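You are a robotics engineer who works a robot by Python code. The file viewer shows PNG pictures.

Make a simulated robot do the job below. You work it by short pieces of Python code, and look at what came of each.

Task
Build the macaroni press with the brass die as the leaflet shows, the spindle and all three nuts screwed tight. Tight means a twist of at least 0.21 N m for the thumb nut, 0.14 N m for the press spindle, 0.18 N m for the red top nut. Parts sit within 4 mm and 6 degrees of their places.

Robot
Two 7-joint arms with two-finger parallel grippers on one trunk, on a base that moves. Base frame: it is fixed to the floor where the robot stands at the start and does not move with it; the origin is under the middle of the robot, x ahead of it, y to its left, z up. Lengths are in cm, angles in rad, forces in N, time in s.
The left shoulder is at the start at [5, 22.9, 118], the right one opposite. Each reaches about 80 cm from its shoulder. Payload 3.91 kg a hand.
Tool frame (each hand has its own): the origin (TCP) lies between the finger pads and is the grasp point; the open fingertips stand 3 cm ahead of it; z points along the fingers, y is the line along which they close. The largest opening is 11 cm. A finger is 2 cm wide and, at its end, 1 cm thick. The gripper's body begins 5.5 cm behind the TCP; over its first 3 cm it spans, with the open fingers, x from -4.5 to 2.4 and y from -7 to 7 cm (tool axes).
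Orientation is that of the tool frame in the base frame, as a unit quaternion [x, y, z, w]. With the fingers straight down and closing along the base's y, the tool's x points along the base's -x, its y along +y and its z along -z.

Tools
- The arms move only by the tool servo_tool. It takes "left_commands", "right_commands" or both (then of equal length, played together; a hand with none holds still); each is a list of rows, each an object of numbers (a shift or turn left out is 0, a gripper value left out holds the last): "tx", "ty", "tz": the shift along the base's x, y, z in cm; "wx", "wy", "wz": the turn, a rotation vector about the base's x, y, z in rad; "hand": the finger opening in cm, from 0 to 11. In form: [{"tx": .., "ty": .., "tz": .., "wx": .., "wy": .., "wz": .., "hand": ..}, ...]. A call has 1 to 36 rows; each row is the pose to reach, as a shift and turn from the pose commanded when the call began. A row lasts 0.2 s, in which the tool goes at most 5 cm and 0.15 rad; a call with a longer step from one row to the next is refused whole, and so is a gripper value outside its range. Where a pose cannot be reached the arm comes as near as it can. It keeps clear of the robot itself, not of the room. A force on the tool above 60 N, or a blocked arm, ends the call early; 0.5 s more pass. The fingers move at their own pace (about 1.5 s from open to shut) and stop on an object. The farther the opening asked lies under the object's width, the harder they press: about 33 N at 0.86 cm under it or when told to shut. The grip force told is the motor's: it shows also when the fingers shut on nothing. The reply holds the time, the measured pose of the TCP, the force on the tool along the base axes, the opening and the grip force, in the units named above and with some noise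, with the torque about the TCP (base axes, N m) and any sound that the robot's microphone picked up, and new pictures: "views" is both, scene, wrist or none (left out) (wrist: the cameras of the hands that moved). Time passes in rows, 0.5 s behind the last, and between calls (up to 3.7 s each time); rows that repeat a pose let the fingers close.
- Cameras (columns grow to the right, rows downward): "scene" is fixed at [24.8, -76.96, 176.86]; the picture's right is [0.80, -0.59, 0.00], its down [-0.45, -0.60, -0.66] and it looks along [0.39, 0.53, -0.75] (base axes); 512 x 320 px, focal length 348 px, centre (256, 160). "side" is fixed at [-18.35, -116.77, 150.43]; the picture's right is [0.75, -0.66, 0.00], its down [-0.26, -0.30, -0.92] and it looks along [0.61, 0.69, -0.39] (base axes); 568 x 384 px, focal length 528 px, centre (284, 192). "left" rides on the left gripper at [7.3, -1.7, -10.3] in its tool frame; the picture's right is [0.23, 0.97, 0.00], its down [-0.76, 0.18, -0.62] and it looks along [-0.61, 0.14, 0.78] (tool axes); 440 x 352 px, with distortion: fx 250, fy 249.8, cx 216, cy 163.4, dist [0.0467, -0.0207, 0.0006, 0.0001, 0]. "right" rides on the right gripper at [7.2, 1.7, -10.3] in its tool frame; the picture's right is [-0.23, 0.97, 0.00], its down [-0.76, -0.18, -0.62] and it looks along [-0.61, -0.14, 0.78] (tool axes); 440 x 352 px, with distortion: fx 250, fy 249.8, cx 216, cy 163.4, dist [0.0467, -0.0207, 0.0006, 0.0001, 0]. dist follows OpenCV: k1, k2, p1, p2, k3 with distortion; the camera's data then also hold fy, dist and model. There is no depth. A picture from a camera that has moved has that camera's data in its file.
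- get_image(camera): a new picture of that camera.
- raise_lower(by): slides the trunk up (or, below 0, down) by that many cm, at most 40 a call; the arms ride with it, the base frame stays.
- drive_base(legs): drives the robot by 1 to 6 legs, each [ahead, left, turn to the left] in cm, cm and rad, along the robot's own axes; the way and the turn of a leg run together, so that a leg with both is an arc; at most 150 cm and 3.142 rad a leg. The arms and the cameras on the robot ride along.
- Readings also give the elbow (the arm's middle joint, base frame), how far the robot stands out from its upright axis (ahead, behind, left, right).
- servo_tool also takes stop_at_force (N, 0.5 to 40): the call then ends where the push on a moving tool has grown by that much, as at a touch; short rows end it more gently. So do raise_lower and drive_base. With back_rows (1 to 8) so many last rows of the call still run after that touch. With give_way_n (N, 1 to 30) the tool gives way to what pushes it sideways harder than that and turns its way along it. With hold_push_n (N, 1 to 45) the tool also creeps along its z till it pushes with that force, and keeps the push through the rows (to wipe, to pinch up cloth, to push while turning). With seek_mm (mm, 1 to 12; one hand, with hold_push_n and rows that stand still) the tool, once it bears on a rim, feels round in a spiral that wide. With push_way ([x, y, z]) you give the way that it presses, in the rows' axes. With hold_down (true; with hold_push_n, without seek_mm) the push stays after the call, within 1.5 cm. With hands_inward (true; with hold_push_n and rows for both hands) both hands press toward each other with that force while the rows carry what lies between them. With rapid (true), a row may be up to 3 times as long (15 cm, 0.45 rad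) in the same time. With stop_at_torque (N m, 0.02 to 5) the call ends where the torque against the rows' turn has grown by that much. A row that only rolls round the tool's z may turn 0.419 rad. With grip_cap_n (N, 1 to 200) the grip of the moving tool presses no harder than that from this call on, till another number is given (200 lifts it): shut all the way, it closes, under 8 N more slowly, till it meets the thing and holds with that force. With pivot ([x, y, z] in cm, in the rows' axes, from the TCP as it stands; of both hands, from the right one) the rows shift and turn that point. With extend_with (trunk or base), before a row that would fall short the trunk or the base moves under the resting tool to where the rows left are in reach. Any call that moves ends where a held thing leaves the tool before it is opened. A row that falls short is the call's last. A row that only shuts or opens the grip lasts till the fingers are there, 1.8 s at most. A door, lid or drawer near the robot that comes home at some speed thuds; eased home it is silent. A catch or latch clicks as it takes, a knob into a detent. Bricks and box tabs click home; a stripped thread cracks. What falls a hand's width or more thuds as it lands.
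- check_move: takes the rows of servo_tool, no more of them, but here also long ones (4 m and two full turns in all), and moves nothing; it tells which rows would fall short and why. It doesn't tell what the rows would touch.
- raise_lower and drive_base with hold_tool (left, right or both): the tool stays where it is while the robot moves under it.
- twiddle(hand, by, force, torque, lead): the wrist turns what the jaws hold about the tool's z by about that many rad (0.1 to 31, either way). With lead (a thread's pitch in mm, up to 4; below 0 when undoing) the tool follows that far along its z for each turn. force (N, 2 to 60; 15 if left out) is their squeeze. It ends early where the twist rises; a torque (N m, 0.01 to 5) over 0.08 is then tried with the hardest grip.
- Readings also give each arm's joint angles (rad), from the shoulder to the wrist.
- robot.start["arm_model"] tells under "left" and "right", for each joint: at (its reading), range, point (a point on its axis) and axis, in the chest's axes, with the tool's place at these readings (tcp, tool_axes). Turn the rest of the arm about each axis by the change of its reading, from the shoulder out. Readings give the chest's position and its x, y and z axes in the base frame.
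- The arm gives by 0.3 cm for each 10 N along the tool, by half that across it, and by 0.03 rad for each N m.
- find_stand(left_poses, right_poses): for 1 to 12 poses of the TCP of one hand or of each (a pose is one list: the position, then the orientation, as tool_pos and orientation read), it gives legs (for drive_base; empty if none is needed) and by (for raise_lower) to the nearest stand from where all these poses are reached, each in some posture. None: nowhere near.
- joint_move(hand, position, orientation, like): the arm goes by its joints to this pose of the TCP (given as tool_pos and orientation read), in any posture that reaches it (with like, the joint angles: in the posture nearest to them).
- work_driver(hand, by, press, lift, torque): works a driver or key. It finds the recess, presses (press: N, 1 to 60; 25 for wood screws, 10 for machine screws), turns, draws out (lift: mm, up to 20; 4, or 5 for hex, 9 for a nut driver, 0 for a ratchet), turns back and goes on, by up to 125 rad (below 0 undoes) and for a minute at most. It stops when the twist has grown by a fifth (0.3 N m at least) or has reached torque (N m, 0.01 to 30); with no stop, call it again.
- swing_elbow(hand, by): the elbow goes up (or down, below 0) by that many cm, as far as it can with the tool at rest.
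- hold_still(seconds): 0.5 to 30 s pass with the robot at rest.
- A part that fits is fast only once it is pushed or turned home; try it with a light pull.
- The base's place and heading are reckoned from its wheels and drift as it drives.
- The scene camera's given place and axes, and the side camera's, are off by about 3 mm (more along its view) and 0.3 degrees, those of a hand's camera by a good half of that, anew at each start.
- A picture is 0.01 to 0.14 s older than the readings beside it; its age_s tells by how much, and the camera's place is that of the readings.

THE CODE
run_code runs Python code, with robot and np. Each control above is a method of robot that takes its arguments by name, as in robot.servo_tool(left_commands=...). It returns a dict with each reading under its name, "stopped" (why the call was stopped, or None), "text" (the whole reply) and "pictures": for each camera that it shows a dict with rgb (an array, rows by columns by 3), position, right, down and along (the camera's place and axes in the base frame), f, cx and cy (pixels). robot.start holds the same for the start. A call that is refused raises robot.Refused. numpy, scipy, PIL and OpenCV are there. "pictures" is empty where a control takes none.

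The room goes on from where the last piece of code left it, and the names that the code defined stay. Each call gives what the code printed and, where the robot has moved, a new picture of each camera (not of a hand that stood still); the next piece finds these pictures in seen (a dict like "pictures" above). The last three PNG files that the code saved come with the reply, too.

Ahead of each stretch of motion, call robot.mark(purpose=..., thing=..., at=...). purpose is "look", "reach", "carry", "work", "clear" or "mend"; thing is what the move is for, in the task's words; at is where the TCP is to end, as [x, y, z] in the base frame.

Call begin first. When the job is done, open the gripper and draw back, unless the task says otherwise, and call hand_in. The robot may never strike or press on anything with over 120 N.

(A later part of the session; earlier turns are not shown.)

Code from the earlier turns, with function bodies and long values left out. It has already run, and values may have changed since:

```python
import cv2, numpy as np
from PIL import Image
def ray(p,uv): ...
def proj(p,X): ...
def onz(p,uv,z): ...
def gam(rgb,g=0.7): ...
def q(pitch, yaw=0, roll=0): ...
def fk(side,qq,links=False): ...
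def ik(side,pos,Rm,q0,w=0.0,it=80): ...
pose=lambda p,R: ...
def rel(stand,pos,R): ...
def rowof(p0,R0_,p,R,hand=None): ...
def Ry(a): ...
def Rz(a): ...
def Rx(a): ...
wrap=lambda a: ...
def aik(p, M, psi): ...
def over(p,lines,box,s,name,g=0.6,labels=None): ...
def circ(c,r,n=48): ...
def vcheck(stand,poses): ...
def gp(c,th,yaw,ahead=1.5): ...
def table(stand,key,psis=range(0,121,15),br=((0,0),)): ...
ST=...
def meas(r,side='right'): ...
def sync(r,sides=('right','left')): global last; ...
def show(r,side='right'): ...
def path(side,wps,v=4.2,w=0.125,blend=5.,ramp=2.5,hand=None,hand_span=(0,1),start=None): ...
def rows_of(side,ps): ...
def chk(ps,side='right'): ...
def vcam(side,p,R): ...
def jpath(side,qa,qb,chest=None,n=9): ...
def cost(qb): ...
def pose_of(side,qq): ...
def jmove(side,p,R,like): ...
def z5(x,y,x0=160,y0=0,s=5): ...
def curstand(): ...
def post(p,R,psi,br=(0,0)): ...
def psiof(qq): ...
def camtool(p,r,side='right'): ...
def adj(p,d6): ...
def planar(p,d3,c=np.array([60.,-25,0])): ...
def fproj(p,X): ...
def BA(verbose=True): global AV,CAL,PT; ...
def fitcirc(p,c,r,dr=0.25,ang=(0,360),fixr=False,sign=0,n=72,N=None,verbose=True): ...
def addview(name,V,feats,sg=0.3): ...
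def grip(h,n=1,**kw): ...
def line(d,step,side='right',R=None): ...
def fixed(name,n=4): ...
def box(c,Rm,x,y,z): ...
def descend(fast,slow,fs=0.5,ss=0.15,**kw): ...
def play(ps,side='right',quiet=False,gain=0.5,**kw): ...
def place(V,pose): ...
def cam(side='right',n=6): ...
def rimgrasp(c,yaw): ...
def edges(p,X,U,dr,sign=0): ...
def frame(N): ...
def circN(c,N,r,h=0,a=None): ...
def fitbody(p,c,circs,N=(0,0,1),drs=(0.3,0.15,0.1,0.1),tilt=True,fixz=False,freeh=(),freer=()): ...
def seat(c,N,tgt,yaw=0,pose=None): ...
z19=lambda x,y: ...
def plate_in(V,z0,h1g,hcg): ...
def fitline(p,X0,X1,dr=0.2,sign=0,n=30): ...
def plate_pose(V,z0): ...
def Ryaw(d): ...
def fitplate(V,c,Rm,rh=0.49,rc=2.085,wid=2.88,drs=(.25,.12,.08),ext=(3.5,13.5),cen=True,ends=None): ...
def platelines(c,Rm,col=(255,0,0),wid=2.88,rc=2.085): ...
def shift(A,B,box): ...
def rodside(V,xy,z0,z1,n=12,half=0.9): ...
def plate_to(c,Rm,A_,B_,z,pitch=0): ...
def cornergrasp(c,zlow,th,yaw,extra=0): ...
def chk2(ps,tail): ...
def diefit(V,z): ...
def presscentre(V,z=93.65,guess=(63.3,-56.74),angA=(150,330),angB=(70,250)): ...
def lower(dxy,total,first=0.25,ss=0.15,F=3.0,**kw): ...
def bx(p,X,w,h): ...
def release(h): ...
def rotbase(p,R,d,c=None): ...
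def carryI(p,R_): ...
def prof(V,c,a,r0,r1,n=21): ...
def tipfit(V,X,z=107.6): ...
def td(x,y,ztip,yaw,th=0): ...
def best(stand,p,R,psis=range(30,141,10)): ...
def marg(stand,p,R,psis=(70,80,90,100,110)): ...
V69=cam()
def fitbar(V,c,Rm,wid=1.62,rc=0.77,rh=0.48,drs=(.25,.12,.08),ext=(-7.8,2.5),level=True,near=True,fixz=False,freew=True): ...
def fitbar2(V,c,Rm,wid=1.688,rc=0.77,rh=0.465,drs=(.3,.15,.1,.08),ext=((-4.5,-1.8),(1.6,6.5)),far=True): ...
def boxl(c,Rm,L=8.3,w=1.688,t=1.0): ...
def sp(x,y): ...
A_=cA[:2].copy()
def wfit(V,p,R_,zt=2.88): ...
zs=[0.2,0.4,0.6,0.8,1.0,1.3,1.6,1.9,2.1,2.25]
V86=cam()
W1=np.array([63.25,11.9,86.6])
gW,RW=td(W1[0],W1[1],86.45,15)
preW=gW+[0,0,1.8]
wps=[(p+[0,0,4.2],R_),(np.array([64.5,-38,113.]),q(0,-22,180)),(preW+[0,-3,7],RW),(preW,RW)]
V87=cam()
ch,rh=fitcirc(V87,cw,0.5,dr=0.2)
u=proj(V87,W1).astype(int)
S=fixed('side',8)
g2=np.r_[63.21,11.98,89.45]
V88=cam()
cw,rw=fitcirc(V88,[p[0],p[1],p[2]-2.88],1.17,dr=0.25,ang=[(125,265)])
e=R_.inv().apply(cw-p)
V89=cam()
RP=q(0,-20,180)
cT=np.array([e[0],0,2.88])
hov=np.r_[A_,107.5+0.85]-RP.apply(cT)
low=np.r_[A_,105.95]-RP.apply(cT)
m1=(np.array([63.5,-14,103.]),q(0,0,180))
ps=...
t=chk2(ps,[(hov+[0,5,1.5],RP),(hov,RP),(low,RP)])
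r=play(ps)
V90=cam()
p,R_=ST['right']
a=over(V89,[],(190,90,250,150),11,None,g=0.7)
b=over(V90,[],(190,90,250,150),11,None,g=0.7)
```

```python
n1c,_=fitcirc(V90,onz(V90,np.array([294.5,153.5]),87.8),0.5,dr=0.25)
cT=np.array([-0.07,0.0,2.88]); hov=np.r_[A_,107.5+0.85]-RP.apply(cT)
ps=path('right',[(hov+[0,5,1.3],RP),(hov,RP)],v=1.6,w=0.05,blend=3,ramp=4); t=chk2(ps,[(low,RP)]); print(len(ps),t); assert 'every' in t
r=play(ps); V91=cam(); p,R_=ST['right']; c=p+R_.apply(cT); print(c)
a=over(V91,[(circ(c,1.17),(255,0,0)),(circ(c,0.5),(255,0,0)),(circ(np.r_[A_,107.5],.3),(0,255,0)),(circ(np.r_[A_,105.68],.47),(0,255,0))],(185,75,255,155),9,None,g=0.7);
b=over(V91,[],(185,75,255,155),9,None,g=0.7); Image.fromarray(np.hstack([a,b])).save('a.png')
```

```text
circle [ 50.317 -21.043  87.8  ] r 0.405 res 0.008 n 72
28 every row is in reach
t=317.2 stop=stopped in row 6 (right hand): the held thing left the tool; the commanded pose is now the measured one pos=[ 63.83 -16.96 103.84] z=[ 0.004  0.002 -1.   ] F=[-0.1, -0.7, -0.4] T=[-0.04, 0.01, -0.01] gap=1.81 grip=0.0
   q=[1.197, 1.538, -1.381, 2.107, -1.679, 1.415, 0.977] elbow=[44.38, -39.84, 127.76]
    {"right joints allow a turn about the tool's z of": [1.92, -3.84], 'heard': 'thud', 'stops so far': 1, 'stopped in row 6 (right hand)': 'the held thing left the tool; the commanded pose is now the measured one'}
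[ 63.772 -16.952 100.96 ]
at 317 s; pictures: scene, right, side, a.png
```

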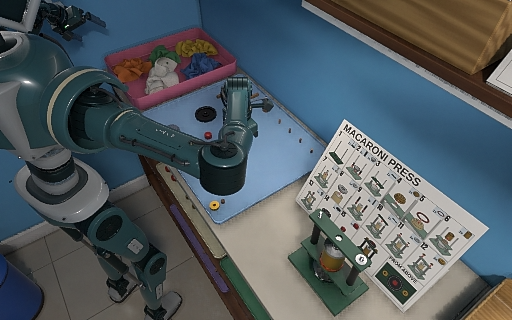

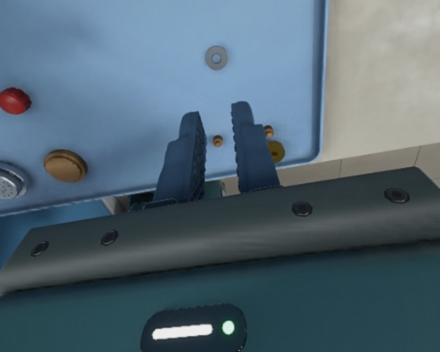

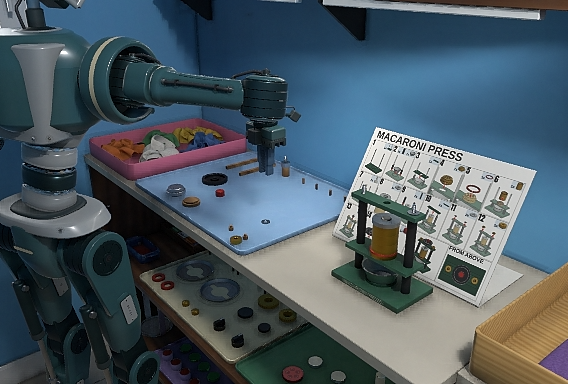

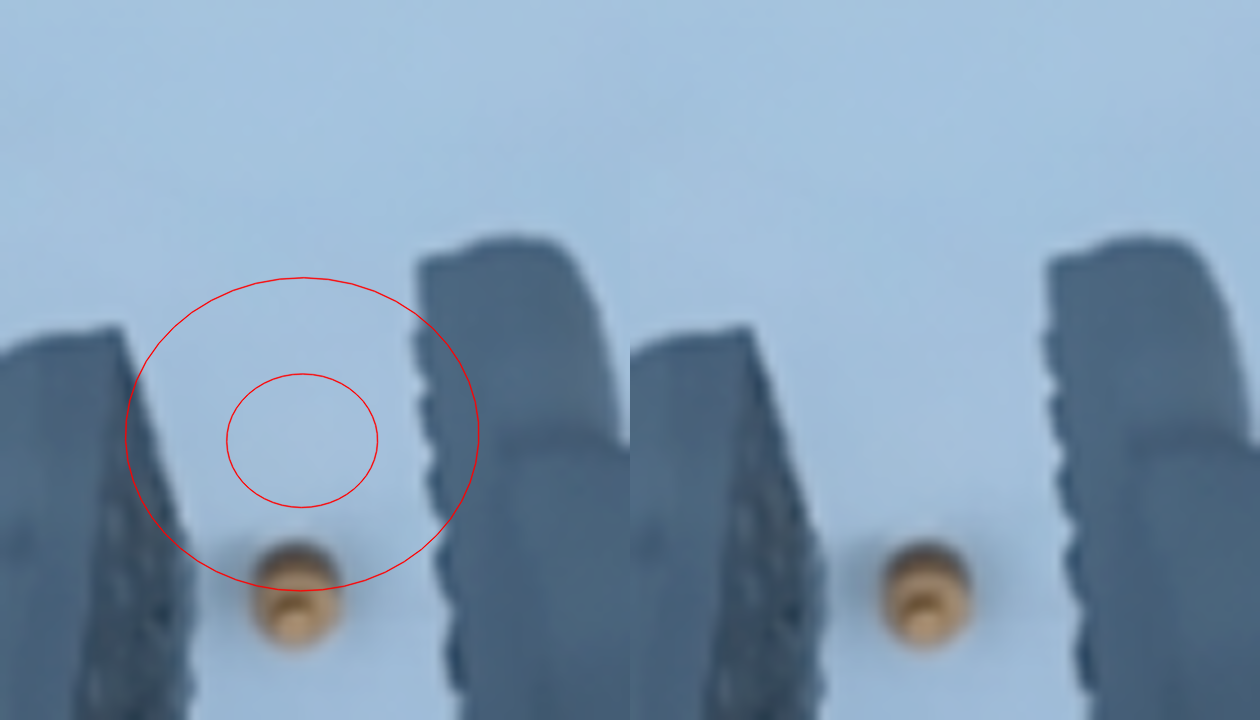

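```python
c0=onz(V91,np.array([216.5,57.5]),86.6); cw,rw=fitcirc(V91,c0,1.18,dr=0.3); ch,rh=fitcirc(V91,cw,0.5,dr=0.2)
a=over(V91,[],(200,120,240,160),14,None,g=.7); b=over(V69,[],(300,110,340,150),14,None,g=.7); c_=over(V69,[],(375,110,415,150),14,None,g=.7)
Image.fromarray(np.hstack([a,b,c_])).save('a.png')
S=fixed('side',10); over(S,[],(220,210,280,250),18,'b.png',g=0.7);
print(V91['position'],V69['position'])
```

```text
circle [ 63.575 -16.758  86.6  ] r 1.223 res 0.011 n 72
   circle [ 63.558 -16.748  86.6  ] r 0.401 res 0.007 n 72
[ 70.932 -18.728 114.158] [ 65.843  -6.04  105.833]
at 317 s; pictures: a.png, b.png
```

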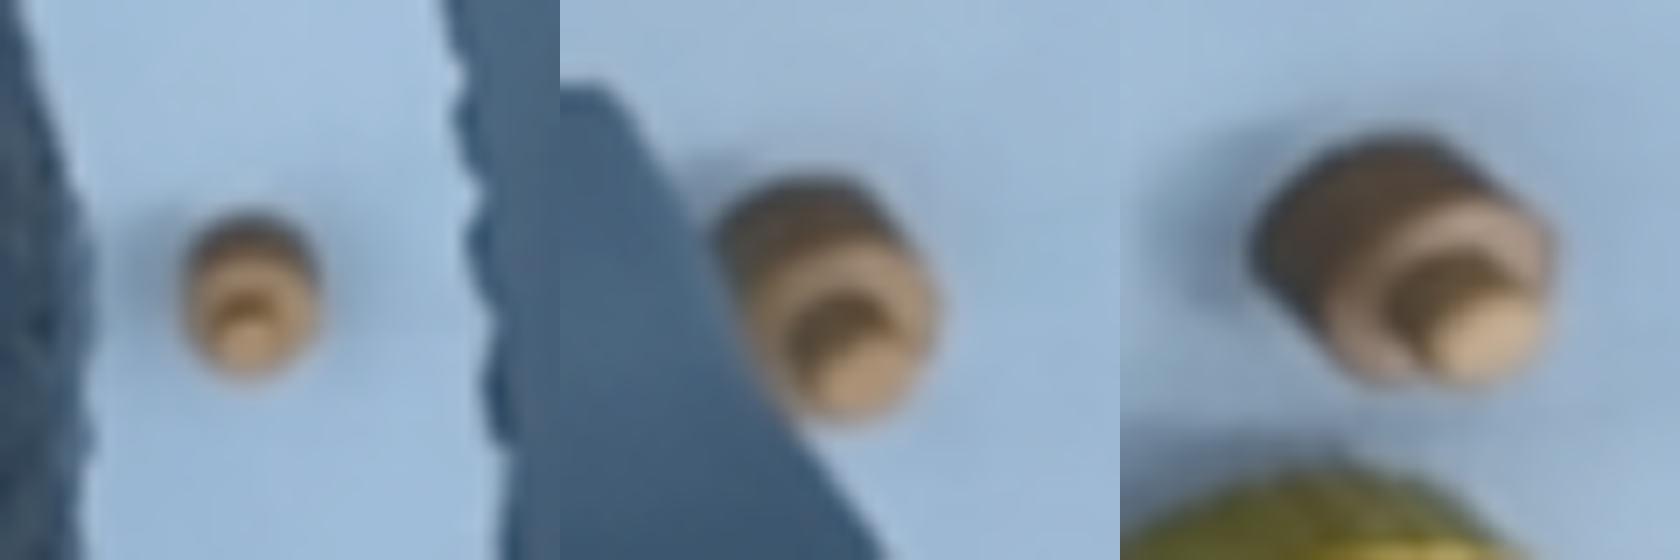

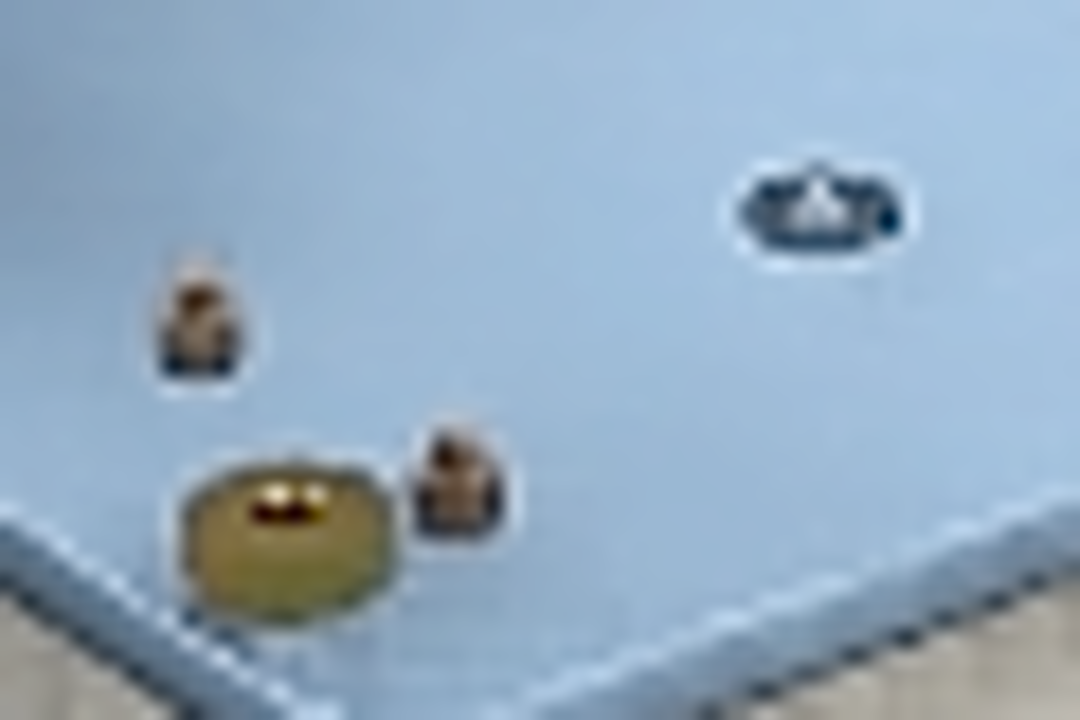

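```python
def tri(obs):
    A=np.zeros((3,3));b=np.zeros(3)
    for V,u in obs:
        d=ray(V,np.array(u,float)); d=d/np.linalg.norm(d); P=np.eye(3)-np.outer(d,d); A+=P; b+=P@V['position']
    X=np.linalg.solve(A,b); return X,[ (proj(V,X)-u).round(2) for V,u in obs]
u1=z5(247,338,200,120,14); u2=z5(862-560,372,300,110,14)
X,res=tri([(V91,u1),(V69,u2)]); print(X,res)
for z in (87.4,87.6,87.8): print(z,onz(V91,u1,z),onz(V69,u2,z))
def pegl(c,zs,zt,r1=0.62,r2=0.35): return [(circ([c[0],c[1],86.42],r1),(255,0,0)),(circ([c[0],c[1],zs],r1),(0,255,0)),(circ([c[0],c[1],zt],r2),(0,0,255))]
PG=onz(V91,u1,87.7); PG2=onz(V69,u2,87.7)
a=over(V91,pegl(PG,87.2,87.7),(200,120,240,160),14,None,g=.7); b=over(V69,pegl(PG2,87.2,87.7),(300,110,340,150),14,None,g=.7); c_=over(V91,[],(196,38,236,78),14,None,g=.9)
Image.fromarray(np.hstack([a,b,c_])).save('a.png')
over(S,pegl(PG,87.2,87.7),(220,210,280,250),18,'b.png',g=0.7);
```

```text
[ 53.523 -14.275  87.321] [array([0.06, 0.34]), array([ 0.01, -0.52])]
87.4 [ 53.627 -14.293  87.4  ] [ 53.522 -14.249  87.4  ]
87.6 [ 53.757 -14.326  87.6  ] [ 53.656 -14.16   87.6  ]
87.8 [ 53.886 -14.359  87.8  ] [ 53.789 -14.071  87.8  ]
at 317 s; pictures: a.png, b.png
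```

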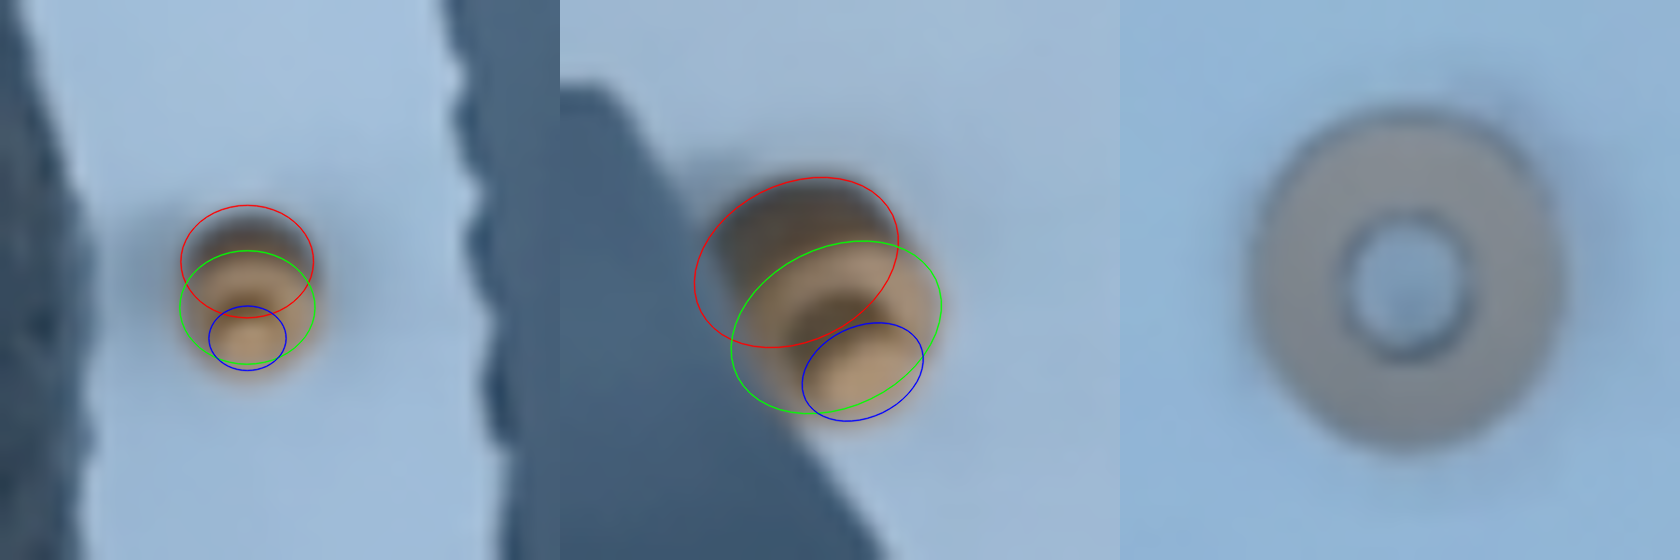

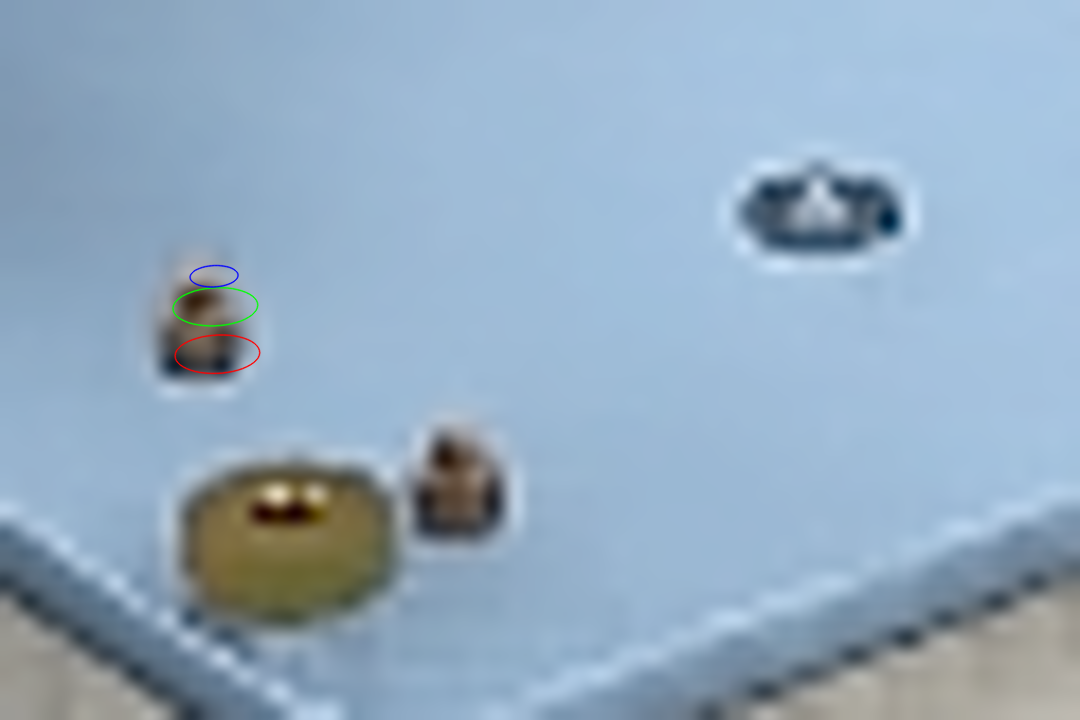

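```python
PG=np.array([53.65,-14.27]); W1=np.array([63.57,-16.75,86.6])
gW,RW=td(W1[0],W1[1],86.5,-3)
robot.mark(purpose='mend',thing='second washer',at=[float(a) for a in gW])
ps=path('right',[(gW+[0,0,1.0],RW)],v=3.5,hand=3.1); t=chk2(ps,[(gW,RW),(np.r_[PG,91.2],RW),(np.r_[PG,89.6],RW)]); print(t); assert 'every' in t
r=play(ps); V92=cam(); p,R_=ST['right']
cw,rw=fitcirc(V92,W1,1.18,dr=0.3,ang=[(110,250)]); g2=np.r_[cw[:2],89.5]
r=play([(g2+[0,0,z],RW,None) for z in (0.7,0.45,0.25,0.1,-0.05,-0.2,-0.35,-0.5,-0.65)],stop_at_force=3.5,gain=0)
assert r['stopped'] is not None and ST['right'][0][2]<89.7
V93=cam(); p,R_=ST['right']
cw,rw=fitcirc(V93,[p[0],p[1],p[2]-2.88],1.17,dr=0.25,ang=[(110,250)]); e=R_.inv().apply(cw-p); print(e); assert abs(e[1])<0.2 and abs(e[0])<0.3
r=grip(1.8,n=2,grip_cap_n=4); V94=cam(); wfit(V94,p,R_)
cT=np.array([e[0],0,2.88]); hov=np.r_[PG,87.55+0.7]-RW.apply(cT)
robot.mark(purpose='mend',thing='second washer onto a peg for a deeper grip',at=[float(a) for a in hov-[0,0,0.9]])
ps=[(p+[0,0,z],R_,None) for z in (0.15,0.45)]+path('right',[(p+[-1,0.25,1.8],RW),(hov,RW)],v=1.0,w=0.05,blend=1.2,ramp=3,start=(p+[0,0,0.45],R_))
r=play(ps); V95=cam(); p,R_=ST['right']; c=p+R_.apply(cT); wfit(V95,p,R_)
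a=over(V95,[(circ(c,1.17),(255,0,0)),(circ(c,0.5),(255,0,0)),(circ(np.r_[PG,87.55],.37),(0,255,0)),(circ(np.r_[PG,86.42],.63),(0,255,0))],(185,75,255,155),9,None,g=0.7);
b=over(V95,[],(185,75,255,155),9,None,g=0.7); Image.fromarray(np.hstack([a,b])).save('a.png')
```

```text
every row is in reach
   err [-0.35  0.17 -0.01] [ 0.     0.002 -0.006]
t=318.9 stop=None pos=[ 63.22 -16.58  90.49] z=[-0.002  0.    -1.   ] F=[-0.2, 0.5, -0.2] T=[-0.01, 0.01, 0.03] gap=3.1 grip=0.1
   q=[0.951, 1.384, -1.529, 1.937, -1.908, 1.093, 1.061] elbow=[47.5, -37.77, 123.66]
    {"right joints allow a turn about the tool's z of": [1.92, -4.014], 'stops so far': 1}
   circle [ 63.574 -16.664  86.6  ] r 1.178 res 0.002 n 28
t=320.9 stop=stopped in row 8 (right hand): the force on the tool changed by as much as was asked; the commanded pose now lies on the row's line, as far along as the tool got pos=[ 63.49 -16.64  89.43] z=[ 0. -0. -1.] F=[-0.2, 0.6, 0.2] T=[-0.02, 0.01, -0.01] gap=3.1 grip=0.0
   q=[0.935, 1.365, -1.532, 1.908, -1.915, 1.073, 1.056] elbow=[47.76, -37.74, 123.25]
    {"right joints allow a turn about the tool's z of": [1.92, -4.014], 'stops so far': 1, 'stopped in row 8 (right hand)': "the force on the tool changed by as much as was asked; the commanded pose now lies on the row's line, as far along as the tool got"}
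   circle [ 63.438 -16.606  86.55 ] r 1.172 res 0.008 n 28
[-0.054 -0.031  2.88 ]
t=322.5 stop=None pos=[ 63.47 -16.71  89.55] z=[-0.002  0.    -1.   ] F=[0.3, 0.2, -0.1] T=[0.0, 0.02, 0.0] gap=2.21 grip=3.8
   q=[0.935, 1.365, -1.531, 1.906, -1.913, 1.073, 1.052] elbow=[47.76, -37.74, 123.25]
    {"right joints allow a turn about the tool's z of": [1.92, -4.014], 'stops so far': 1}
   washer in tool [-0.069  0.003  2.88 ] 1.232 hole [-0.071 -0.006  2.88 ] 0.461
   err [ 0.156 -0.137  0.06 ] [0.    0.    0.002]
t=326.0 stop=None pos=[ 53.86 -14.41  91.19] z=[ 0. -0. -1.] F=[-0.6, 0.8, 0.5] T=[-0.02, -0.04, 0.01] gap=2.21 grip=3.7
   q=[0.846, 1.47, -1.564, 2.269, -2.131, 1.096, 1.358] elbow=[45.26, -39.38, 125.1]
    {"right joints allow a turn about the tool's z of": [1.571, -4.363], 'stops so far': 1}
   washer in tool [-0.121 -0.008  2.88 ] 1.183 hole [-0.055  0.009  2.88 ] 0.409
at 326 s; pictures: scene, right, side, a.png
```

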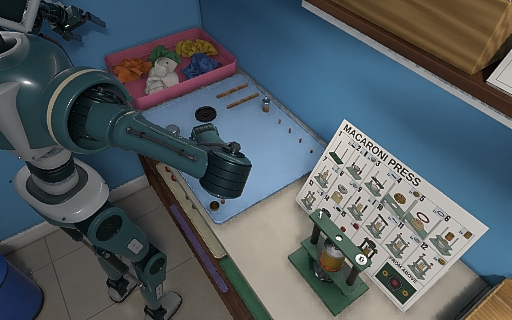

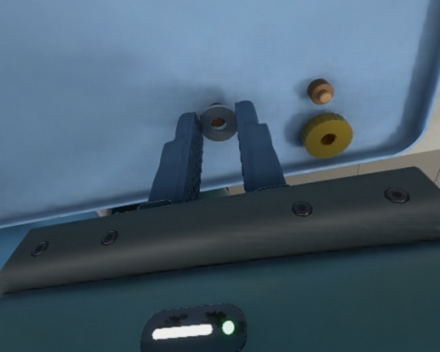

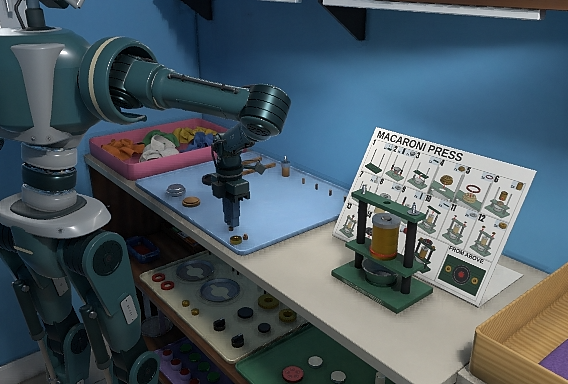

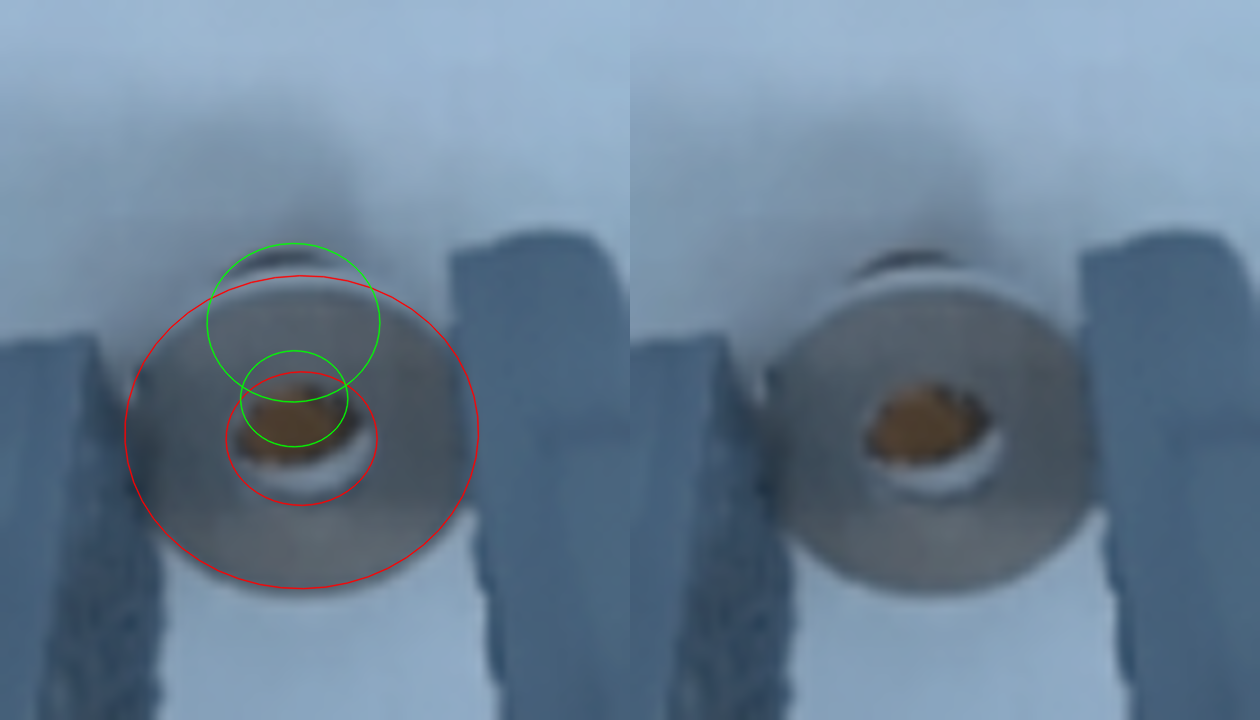

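```python
cn,_=fitcirc(V95,onz(V95,np.array([328.,139.]),87.8),0.45,dr=0.25); cn2,_=fitcirc(V95,cn,1.5,dr=0.25,ang=[(120,300)])
p,R_=ST['right']
r=play([(p+[-0.08,0.1,-z],R_,None) for z in (0.15,0.35,0.55,0.75,0.95,1.1)],stop_at_force=3,gain=0.5)
V96=cam(); p,R_=ST['right']; print(p)
over(V96,[],(185,85,255,155),9,'a.png',g=0.7);
```

```text
circle [ 50.411 -20.725  87.8  ] r 0.427 res 0.009 n 72
   circle [ 50.345 -20.754  87.8  ] r 1.455 res 0.009 n 36
t=327.8 stop=stopped in row 6 (right hand): the force on the tool changed by as much as was asked; the commanded pose now lies on the row's line, as far along as the tool got pos=[ 53.75 -14.33  90.33] z=[ 0. -0. -1.] F=[0.4, -0.7, -0.2] T=[0.02, 0.03, 0.03] gap=2.21 grip=3.7
   q=[0.829, 1.449, -1.573, 2.253, -2.154, 1.084, 1.372] elbow=[45.82, -38.84, 124.39]
    {"right joints allow a turn about the tool's z of": [1.571, -4.363], 'stops so far': 1, 'stopped in row 6 (right hand)': "the force on the tool changed by as much as was asked; the commanded pose now lies on the row's line, as far along as the tool got"}
[ 53.75 -14.33  90.33]
at 328 s; pictures: scene, right, side, a.png
```

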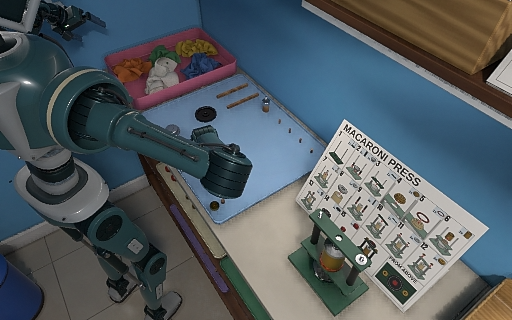

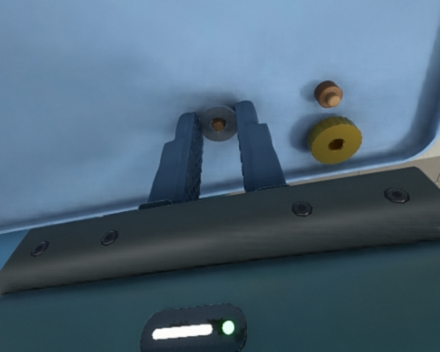

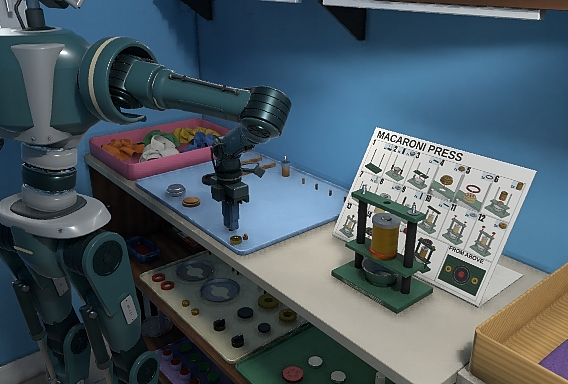

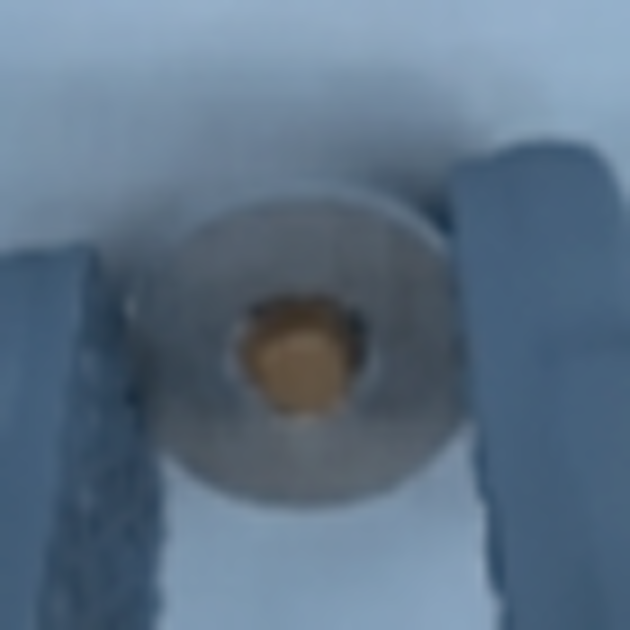

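```python
p,R_=ST['right']
r=play([(p,R_,2.9),(p+[-0.06,0,-0.3],R_,2.9),(p+[-0.1,0,-0.55],R_,2.9),(p+[-0.1,0,-0.68],R_,2.9)],stop_at_force=4)
r=grip(1.8,n=2,grip_cap_n=7); V97=cam(); p,R_=ST['right']
zt=2.88-(90.33-p[2]); cw,rw=fitcirc(V97,p+R_.apply([0,0,zt]),1.18,dr=0.25,ang=[(130,230)],fixr=True); cT=R_.inv().apply(cw-p); print(cT)
assert 2.1<r['right_finger_gap']<2.4
hov=np.r_[A_,107.5+0.85]-RP.apply(cT); low=np.r_[A_,108.9]; low[:2]=hov[:2]
ps=[(p+[0,0,z],R_,None) for z in (0.2,0.7)]+path('right',[(p+[0.5,0,4.5],R_),(np.array([61,-32,106.]),q(0,-12,180)),(hov+[0,5,1.6],RP),(hov,RP)],v=2.4,w=0.07,blend=[3,8,3],ramp=3,start=(p+[0,0,0.7],R_))
t=chk2(ps,[(low,RP)]); print(len(ps),t); assert 'every' in t
robot.mark(purpose='carry',thing='second washer onto the near rod',at=[float(a) for a in low])
r=play(ps); V98=cam(); p,R_=ST['right']; c=p+R_.apply(cT); print(c)
a=over(V98,[(circ(c,1.17),(255,0,0)),(circ(c,0.5),(255,0,0)),(circ(np.r_[A_,107.5],.3),(0,255,0)),(circ(np.r_[A_,105.68],.47),(0,255,0))],(185,80,255,160),9,None,g=0.7);
b=over(V98,[],(185,80,255,160),9,None,g=0.7); Image.fromarray(np.hstack([a,b])).save('a.png')
```

```text
err [0.01 0.06 0.1 ] [0. 0. 0.]
t=328.9 stop=None pos=[ 53.66 -14.27  89.75] z=[ 0. -0. -1.] F=[-0.2, 0.8, 0.4] T=[0.0, -0.03, -0.02] gap=2.91 grip=0.1
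   q=[0.817, 1.438, -1.58, 2.239, -2.171, 1.07, 1.379] elbow=[45.69, -39.06, 124.26]
    {"right joints allow a turn about the tool's z of": [1.571, -4.363], 'stops so far': 1}
t=330.1 stop=None pos=[ 53.66 -14.27  89.74] z=[ 0. -0. -1.] F=[0.4, 1.0, 0.6] T=[0.01, 0.0, 0.02] gap=2.17 grip=9.3
   q=[0.817, 1.438, -1.58, 2.239, -2.171, 1.068, 1.379] elbow=[45.69, -39.06, 124.26]
    {"right joints allow a turn about the tool's z of": [1.571, -4.363], 'stops so far': 1}
   circle [ 53.537 -14.278  87.45 ] r 1.18 res 0.001 n 20
[-0.119 -0.016  2.25 ]
24 every row is in reach
   err [0.014 0.092 0.03 ] [-0.004  0.001  0.003]
t=335.2 stop=None pos=[ 63.58 -50.03 110.63] z=[-0.001 -0.004 -1.   ] F=[0.3, -0.1, 0.7] T=[-0.02, 0.01, 0.02] gap=2.17 grip=9.0
   q=[1.052, 1.918, -1.258, 1.349, -1.367, 1.436, 0.159] elbow=[34.41, -42.57, 133.13]
    {"right joints allow a turn about the tool's z of": [2.793, -3.142], 'stops so far': 1}
[ 63.465 -50.025 108.365]
at 335 s; pictures: scene, right, side, a.png
```

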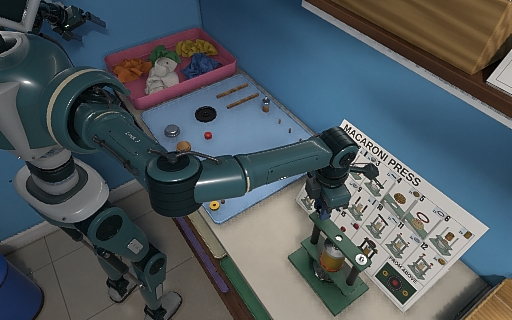

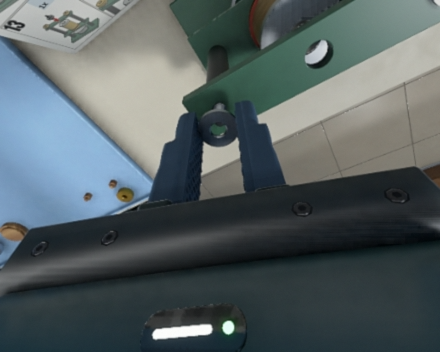

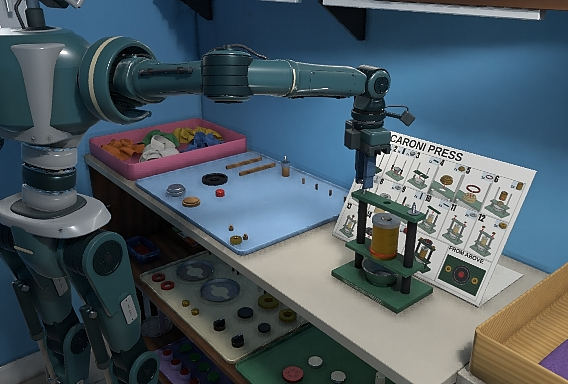

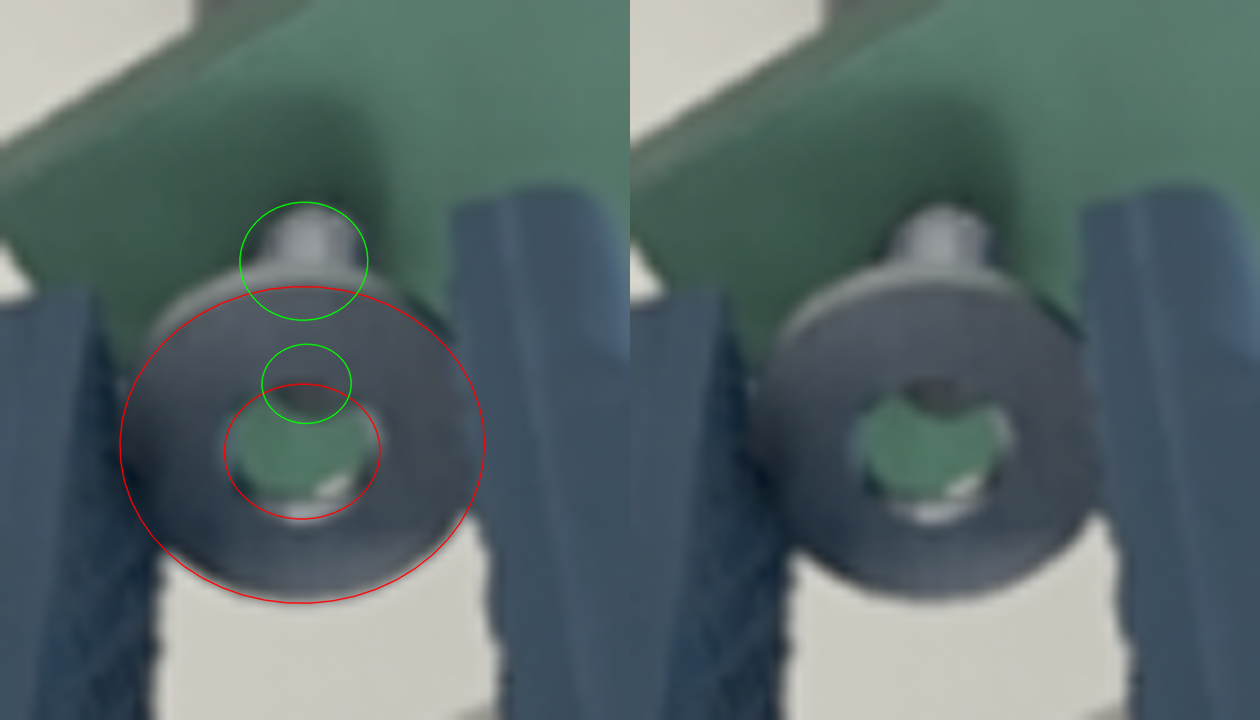

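```python
p,R_=ST['right']
zs=[0.2,0.4,0.6,0.8,1.0,1.3,1.55,1.72]
r=play([(p+[-0.01,-0.11,-z],R_,None) for z in zs],stop_at_force=3.5,gain=0.5)
V99=cam(); over(V99,[],(180,85,260,165),9,'a.png',g=0.8);
N1=np.array([50.35,-20.8,87.8])
print(tri([(V95,np.array([328.,139.])),(V69,np.array([391.,162.5])),(V90,np.array([295.5,154.]))]))
a=over(V96,[],(300,105,370,175),9,None,g=0.8); b=over(V69,[],(355,125,425,195),9,None,g=0.8); Image.fromarray(np.hstack([a,b])).save('b.png')
```

```text
err [-0.063  0.106  0.125] [-0.002  0.     0.002]
t=337.0 stop=None pos=[ 63.5  -50.08 109.02] z=[-0.001 -0.004 -1.   ] F=[0.7, -0.3, 1.0] T=[0.0, 0.01, 0.01] gap=2.17 grip=9.1
   q=[1.045, 1.909, -1.304, 1.344, -1.356, 1.386, 0.154] elbow=[34.76, -42.41, 133.26]
    {"right joints allow a turn about the tool's z of": [2.793, -3.142], 'stops so far': 1}
(array([ 50.107, -21.057,  87.475]), [array([ 3.26, -0.09]), array([-0.57,  0.51]), array([-1.32, -0.45])])
at 337 s; pictures: scene, right, side, a.png, b.png
```

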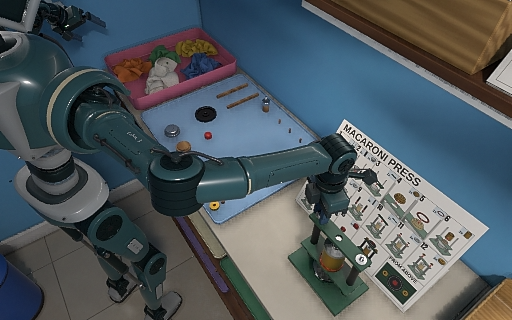

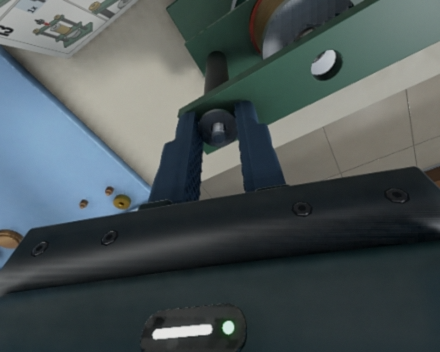

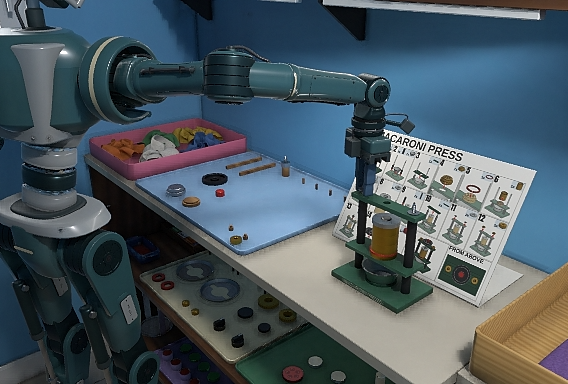

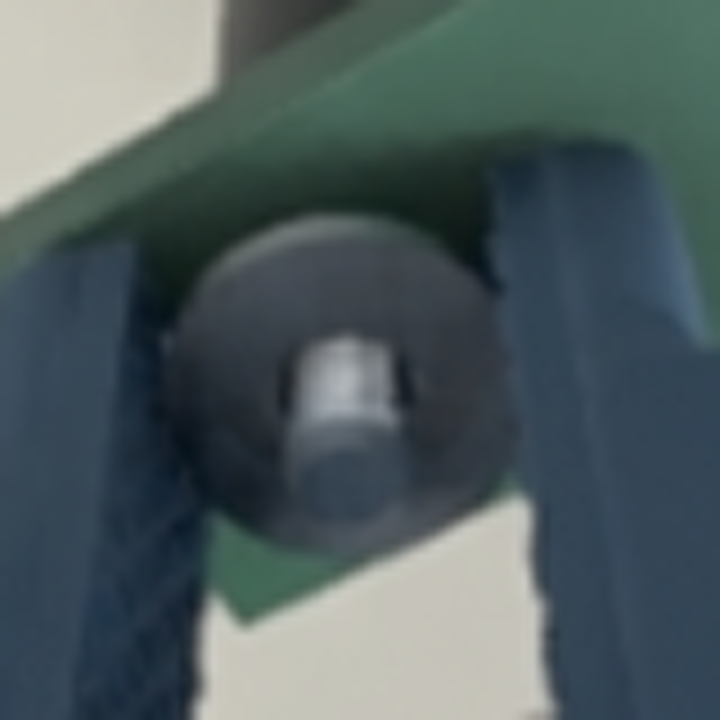

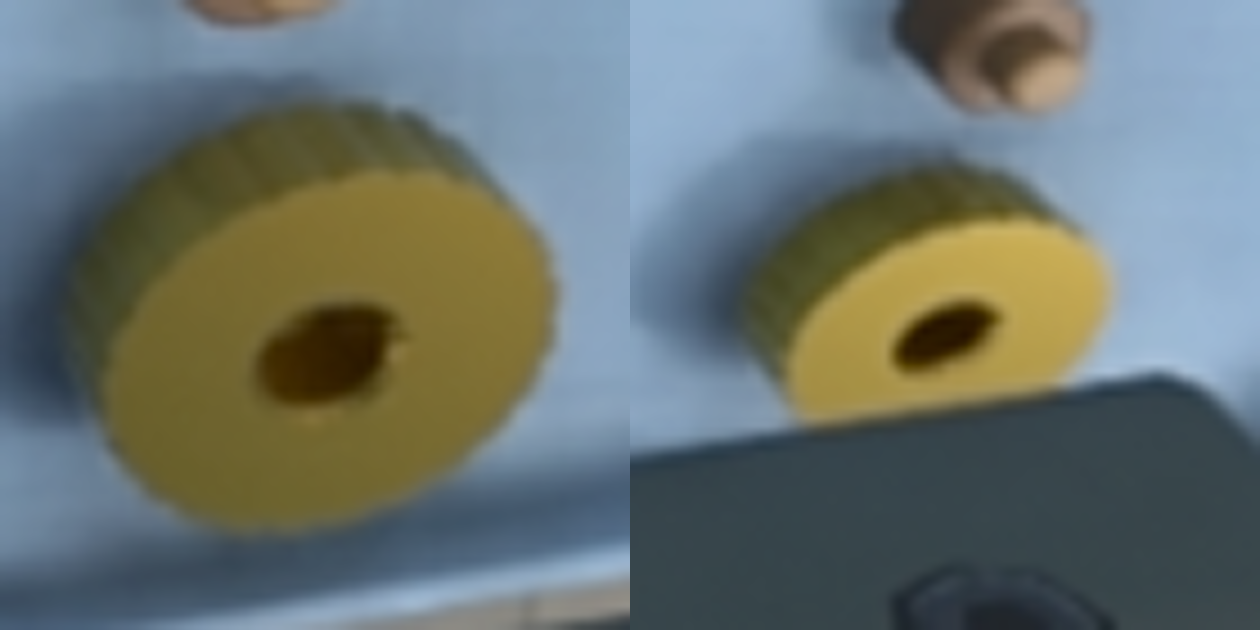

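```python
p,R_=ST['right']
robot.mark(purpose='clear',thing='second washer',at=[float(a) for a in p+[0,0,3.5]])
r=release(3.1); p,R_=ST['right']
N1=np.array([50.2,-20.95,87.6]); gN,RN=td(N1[0],N1[1],86.68,-5); preN=gN+[0,0,3.0]
wps=[(p+[0,0,3.5],R_),(np.array([60,-38,110.]),q(0,-15,180)),(preN+[2.5,-2.5,5],RN),(preN,RN)]
ps=path('right',wps,blend=[1.7,8,3],hand=4.4,hand_span=(0.3,1)); t=chk2(ps,[(gN,RN),(gN+[0,0,3],RN)]); print(len(ps),t); assert 'every' in t
robot.mark(purpose='reach',thing='thumb nut',at=[float(a) for a in gN])
r=play(ps,grip_cap_n=200); V100=cam()
cn,rn=fitcirc(V100,N1,1.5,dr=0.35,ang=[(100,260)]); ch,rh=fitcirc(V100,cn,0.48,dr=0.25)
u=proj(V100,N1).astype(int)
im=over(V100,[(circ(cn,rn),(255,0,0)),(circ(ch,rh),(0,255,0)),(circ(np.r_[cn[:2],86.42],rn),(0,0,255))],(u[0]-40,u[1]-40,u[0]+40,u[1]+40),9,'a.png',g=.8)
S=fixed('side',8); over(S,[],(345,180,435,225),12,'b.png',g=0.7);
```

```text
t=337.6 stop=None pos=[ 63.48 -50.1  108.99] z=[ 0.005  0.003 -1.   ] F=[0.1, 0.3, 0.9] T=[0.03, 0.01, 0.01] gap=3.07 grip=0.0
   q=[1.047, 1.911, -1.309, 1.342, -1.347, 1.381, 0.147] elbow=[34.76, -42.41, 133.26]
    {"right joints allow a turn about the tool's z of": [2.793, -3.142], 'stops so far': 1}
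13 every row is in reach
   err [-0.11 -0.13  0.09] [-0.006 -0.002 -0.001]
t=340.8 stop=None pos=[ 50.09 -21.08  92.77] z=[ 0.002 -0.006 -1.   ] F=[-0.7, 0.2, -0.6] T=[-0.01, 0.03, -0.03] gap=4.41 grip=0.0
   q=[0.86, 1.747, -1.682, 2.358, -2.138, 0.944, 1.248] elbow=[39.24, -42.16, 130.46]
    {"right joints allow a turn about the tool's z of": [1.745, -4.189], 'stops so far': 1}
   circle [ 50.128 -20.876  87.6  ] r 1.474 res 0.012 n 32
   circle [ 50.201 -20.883  87.6  ] r 0.448 res 0.017 n 72
at 341 s; pictures: scene, right, side, a.png, b.png
```

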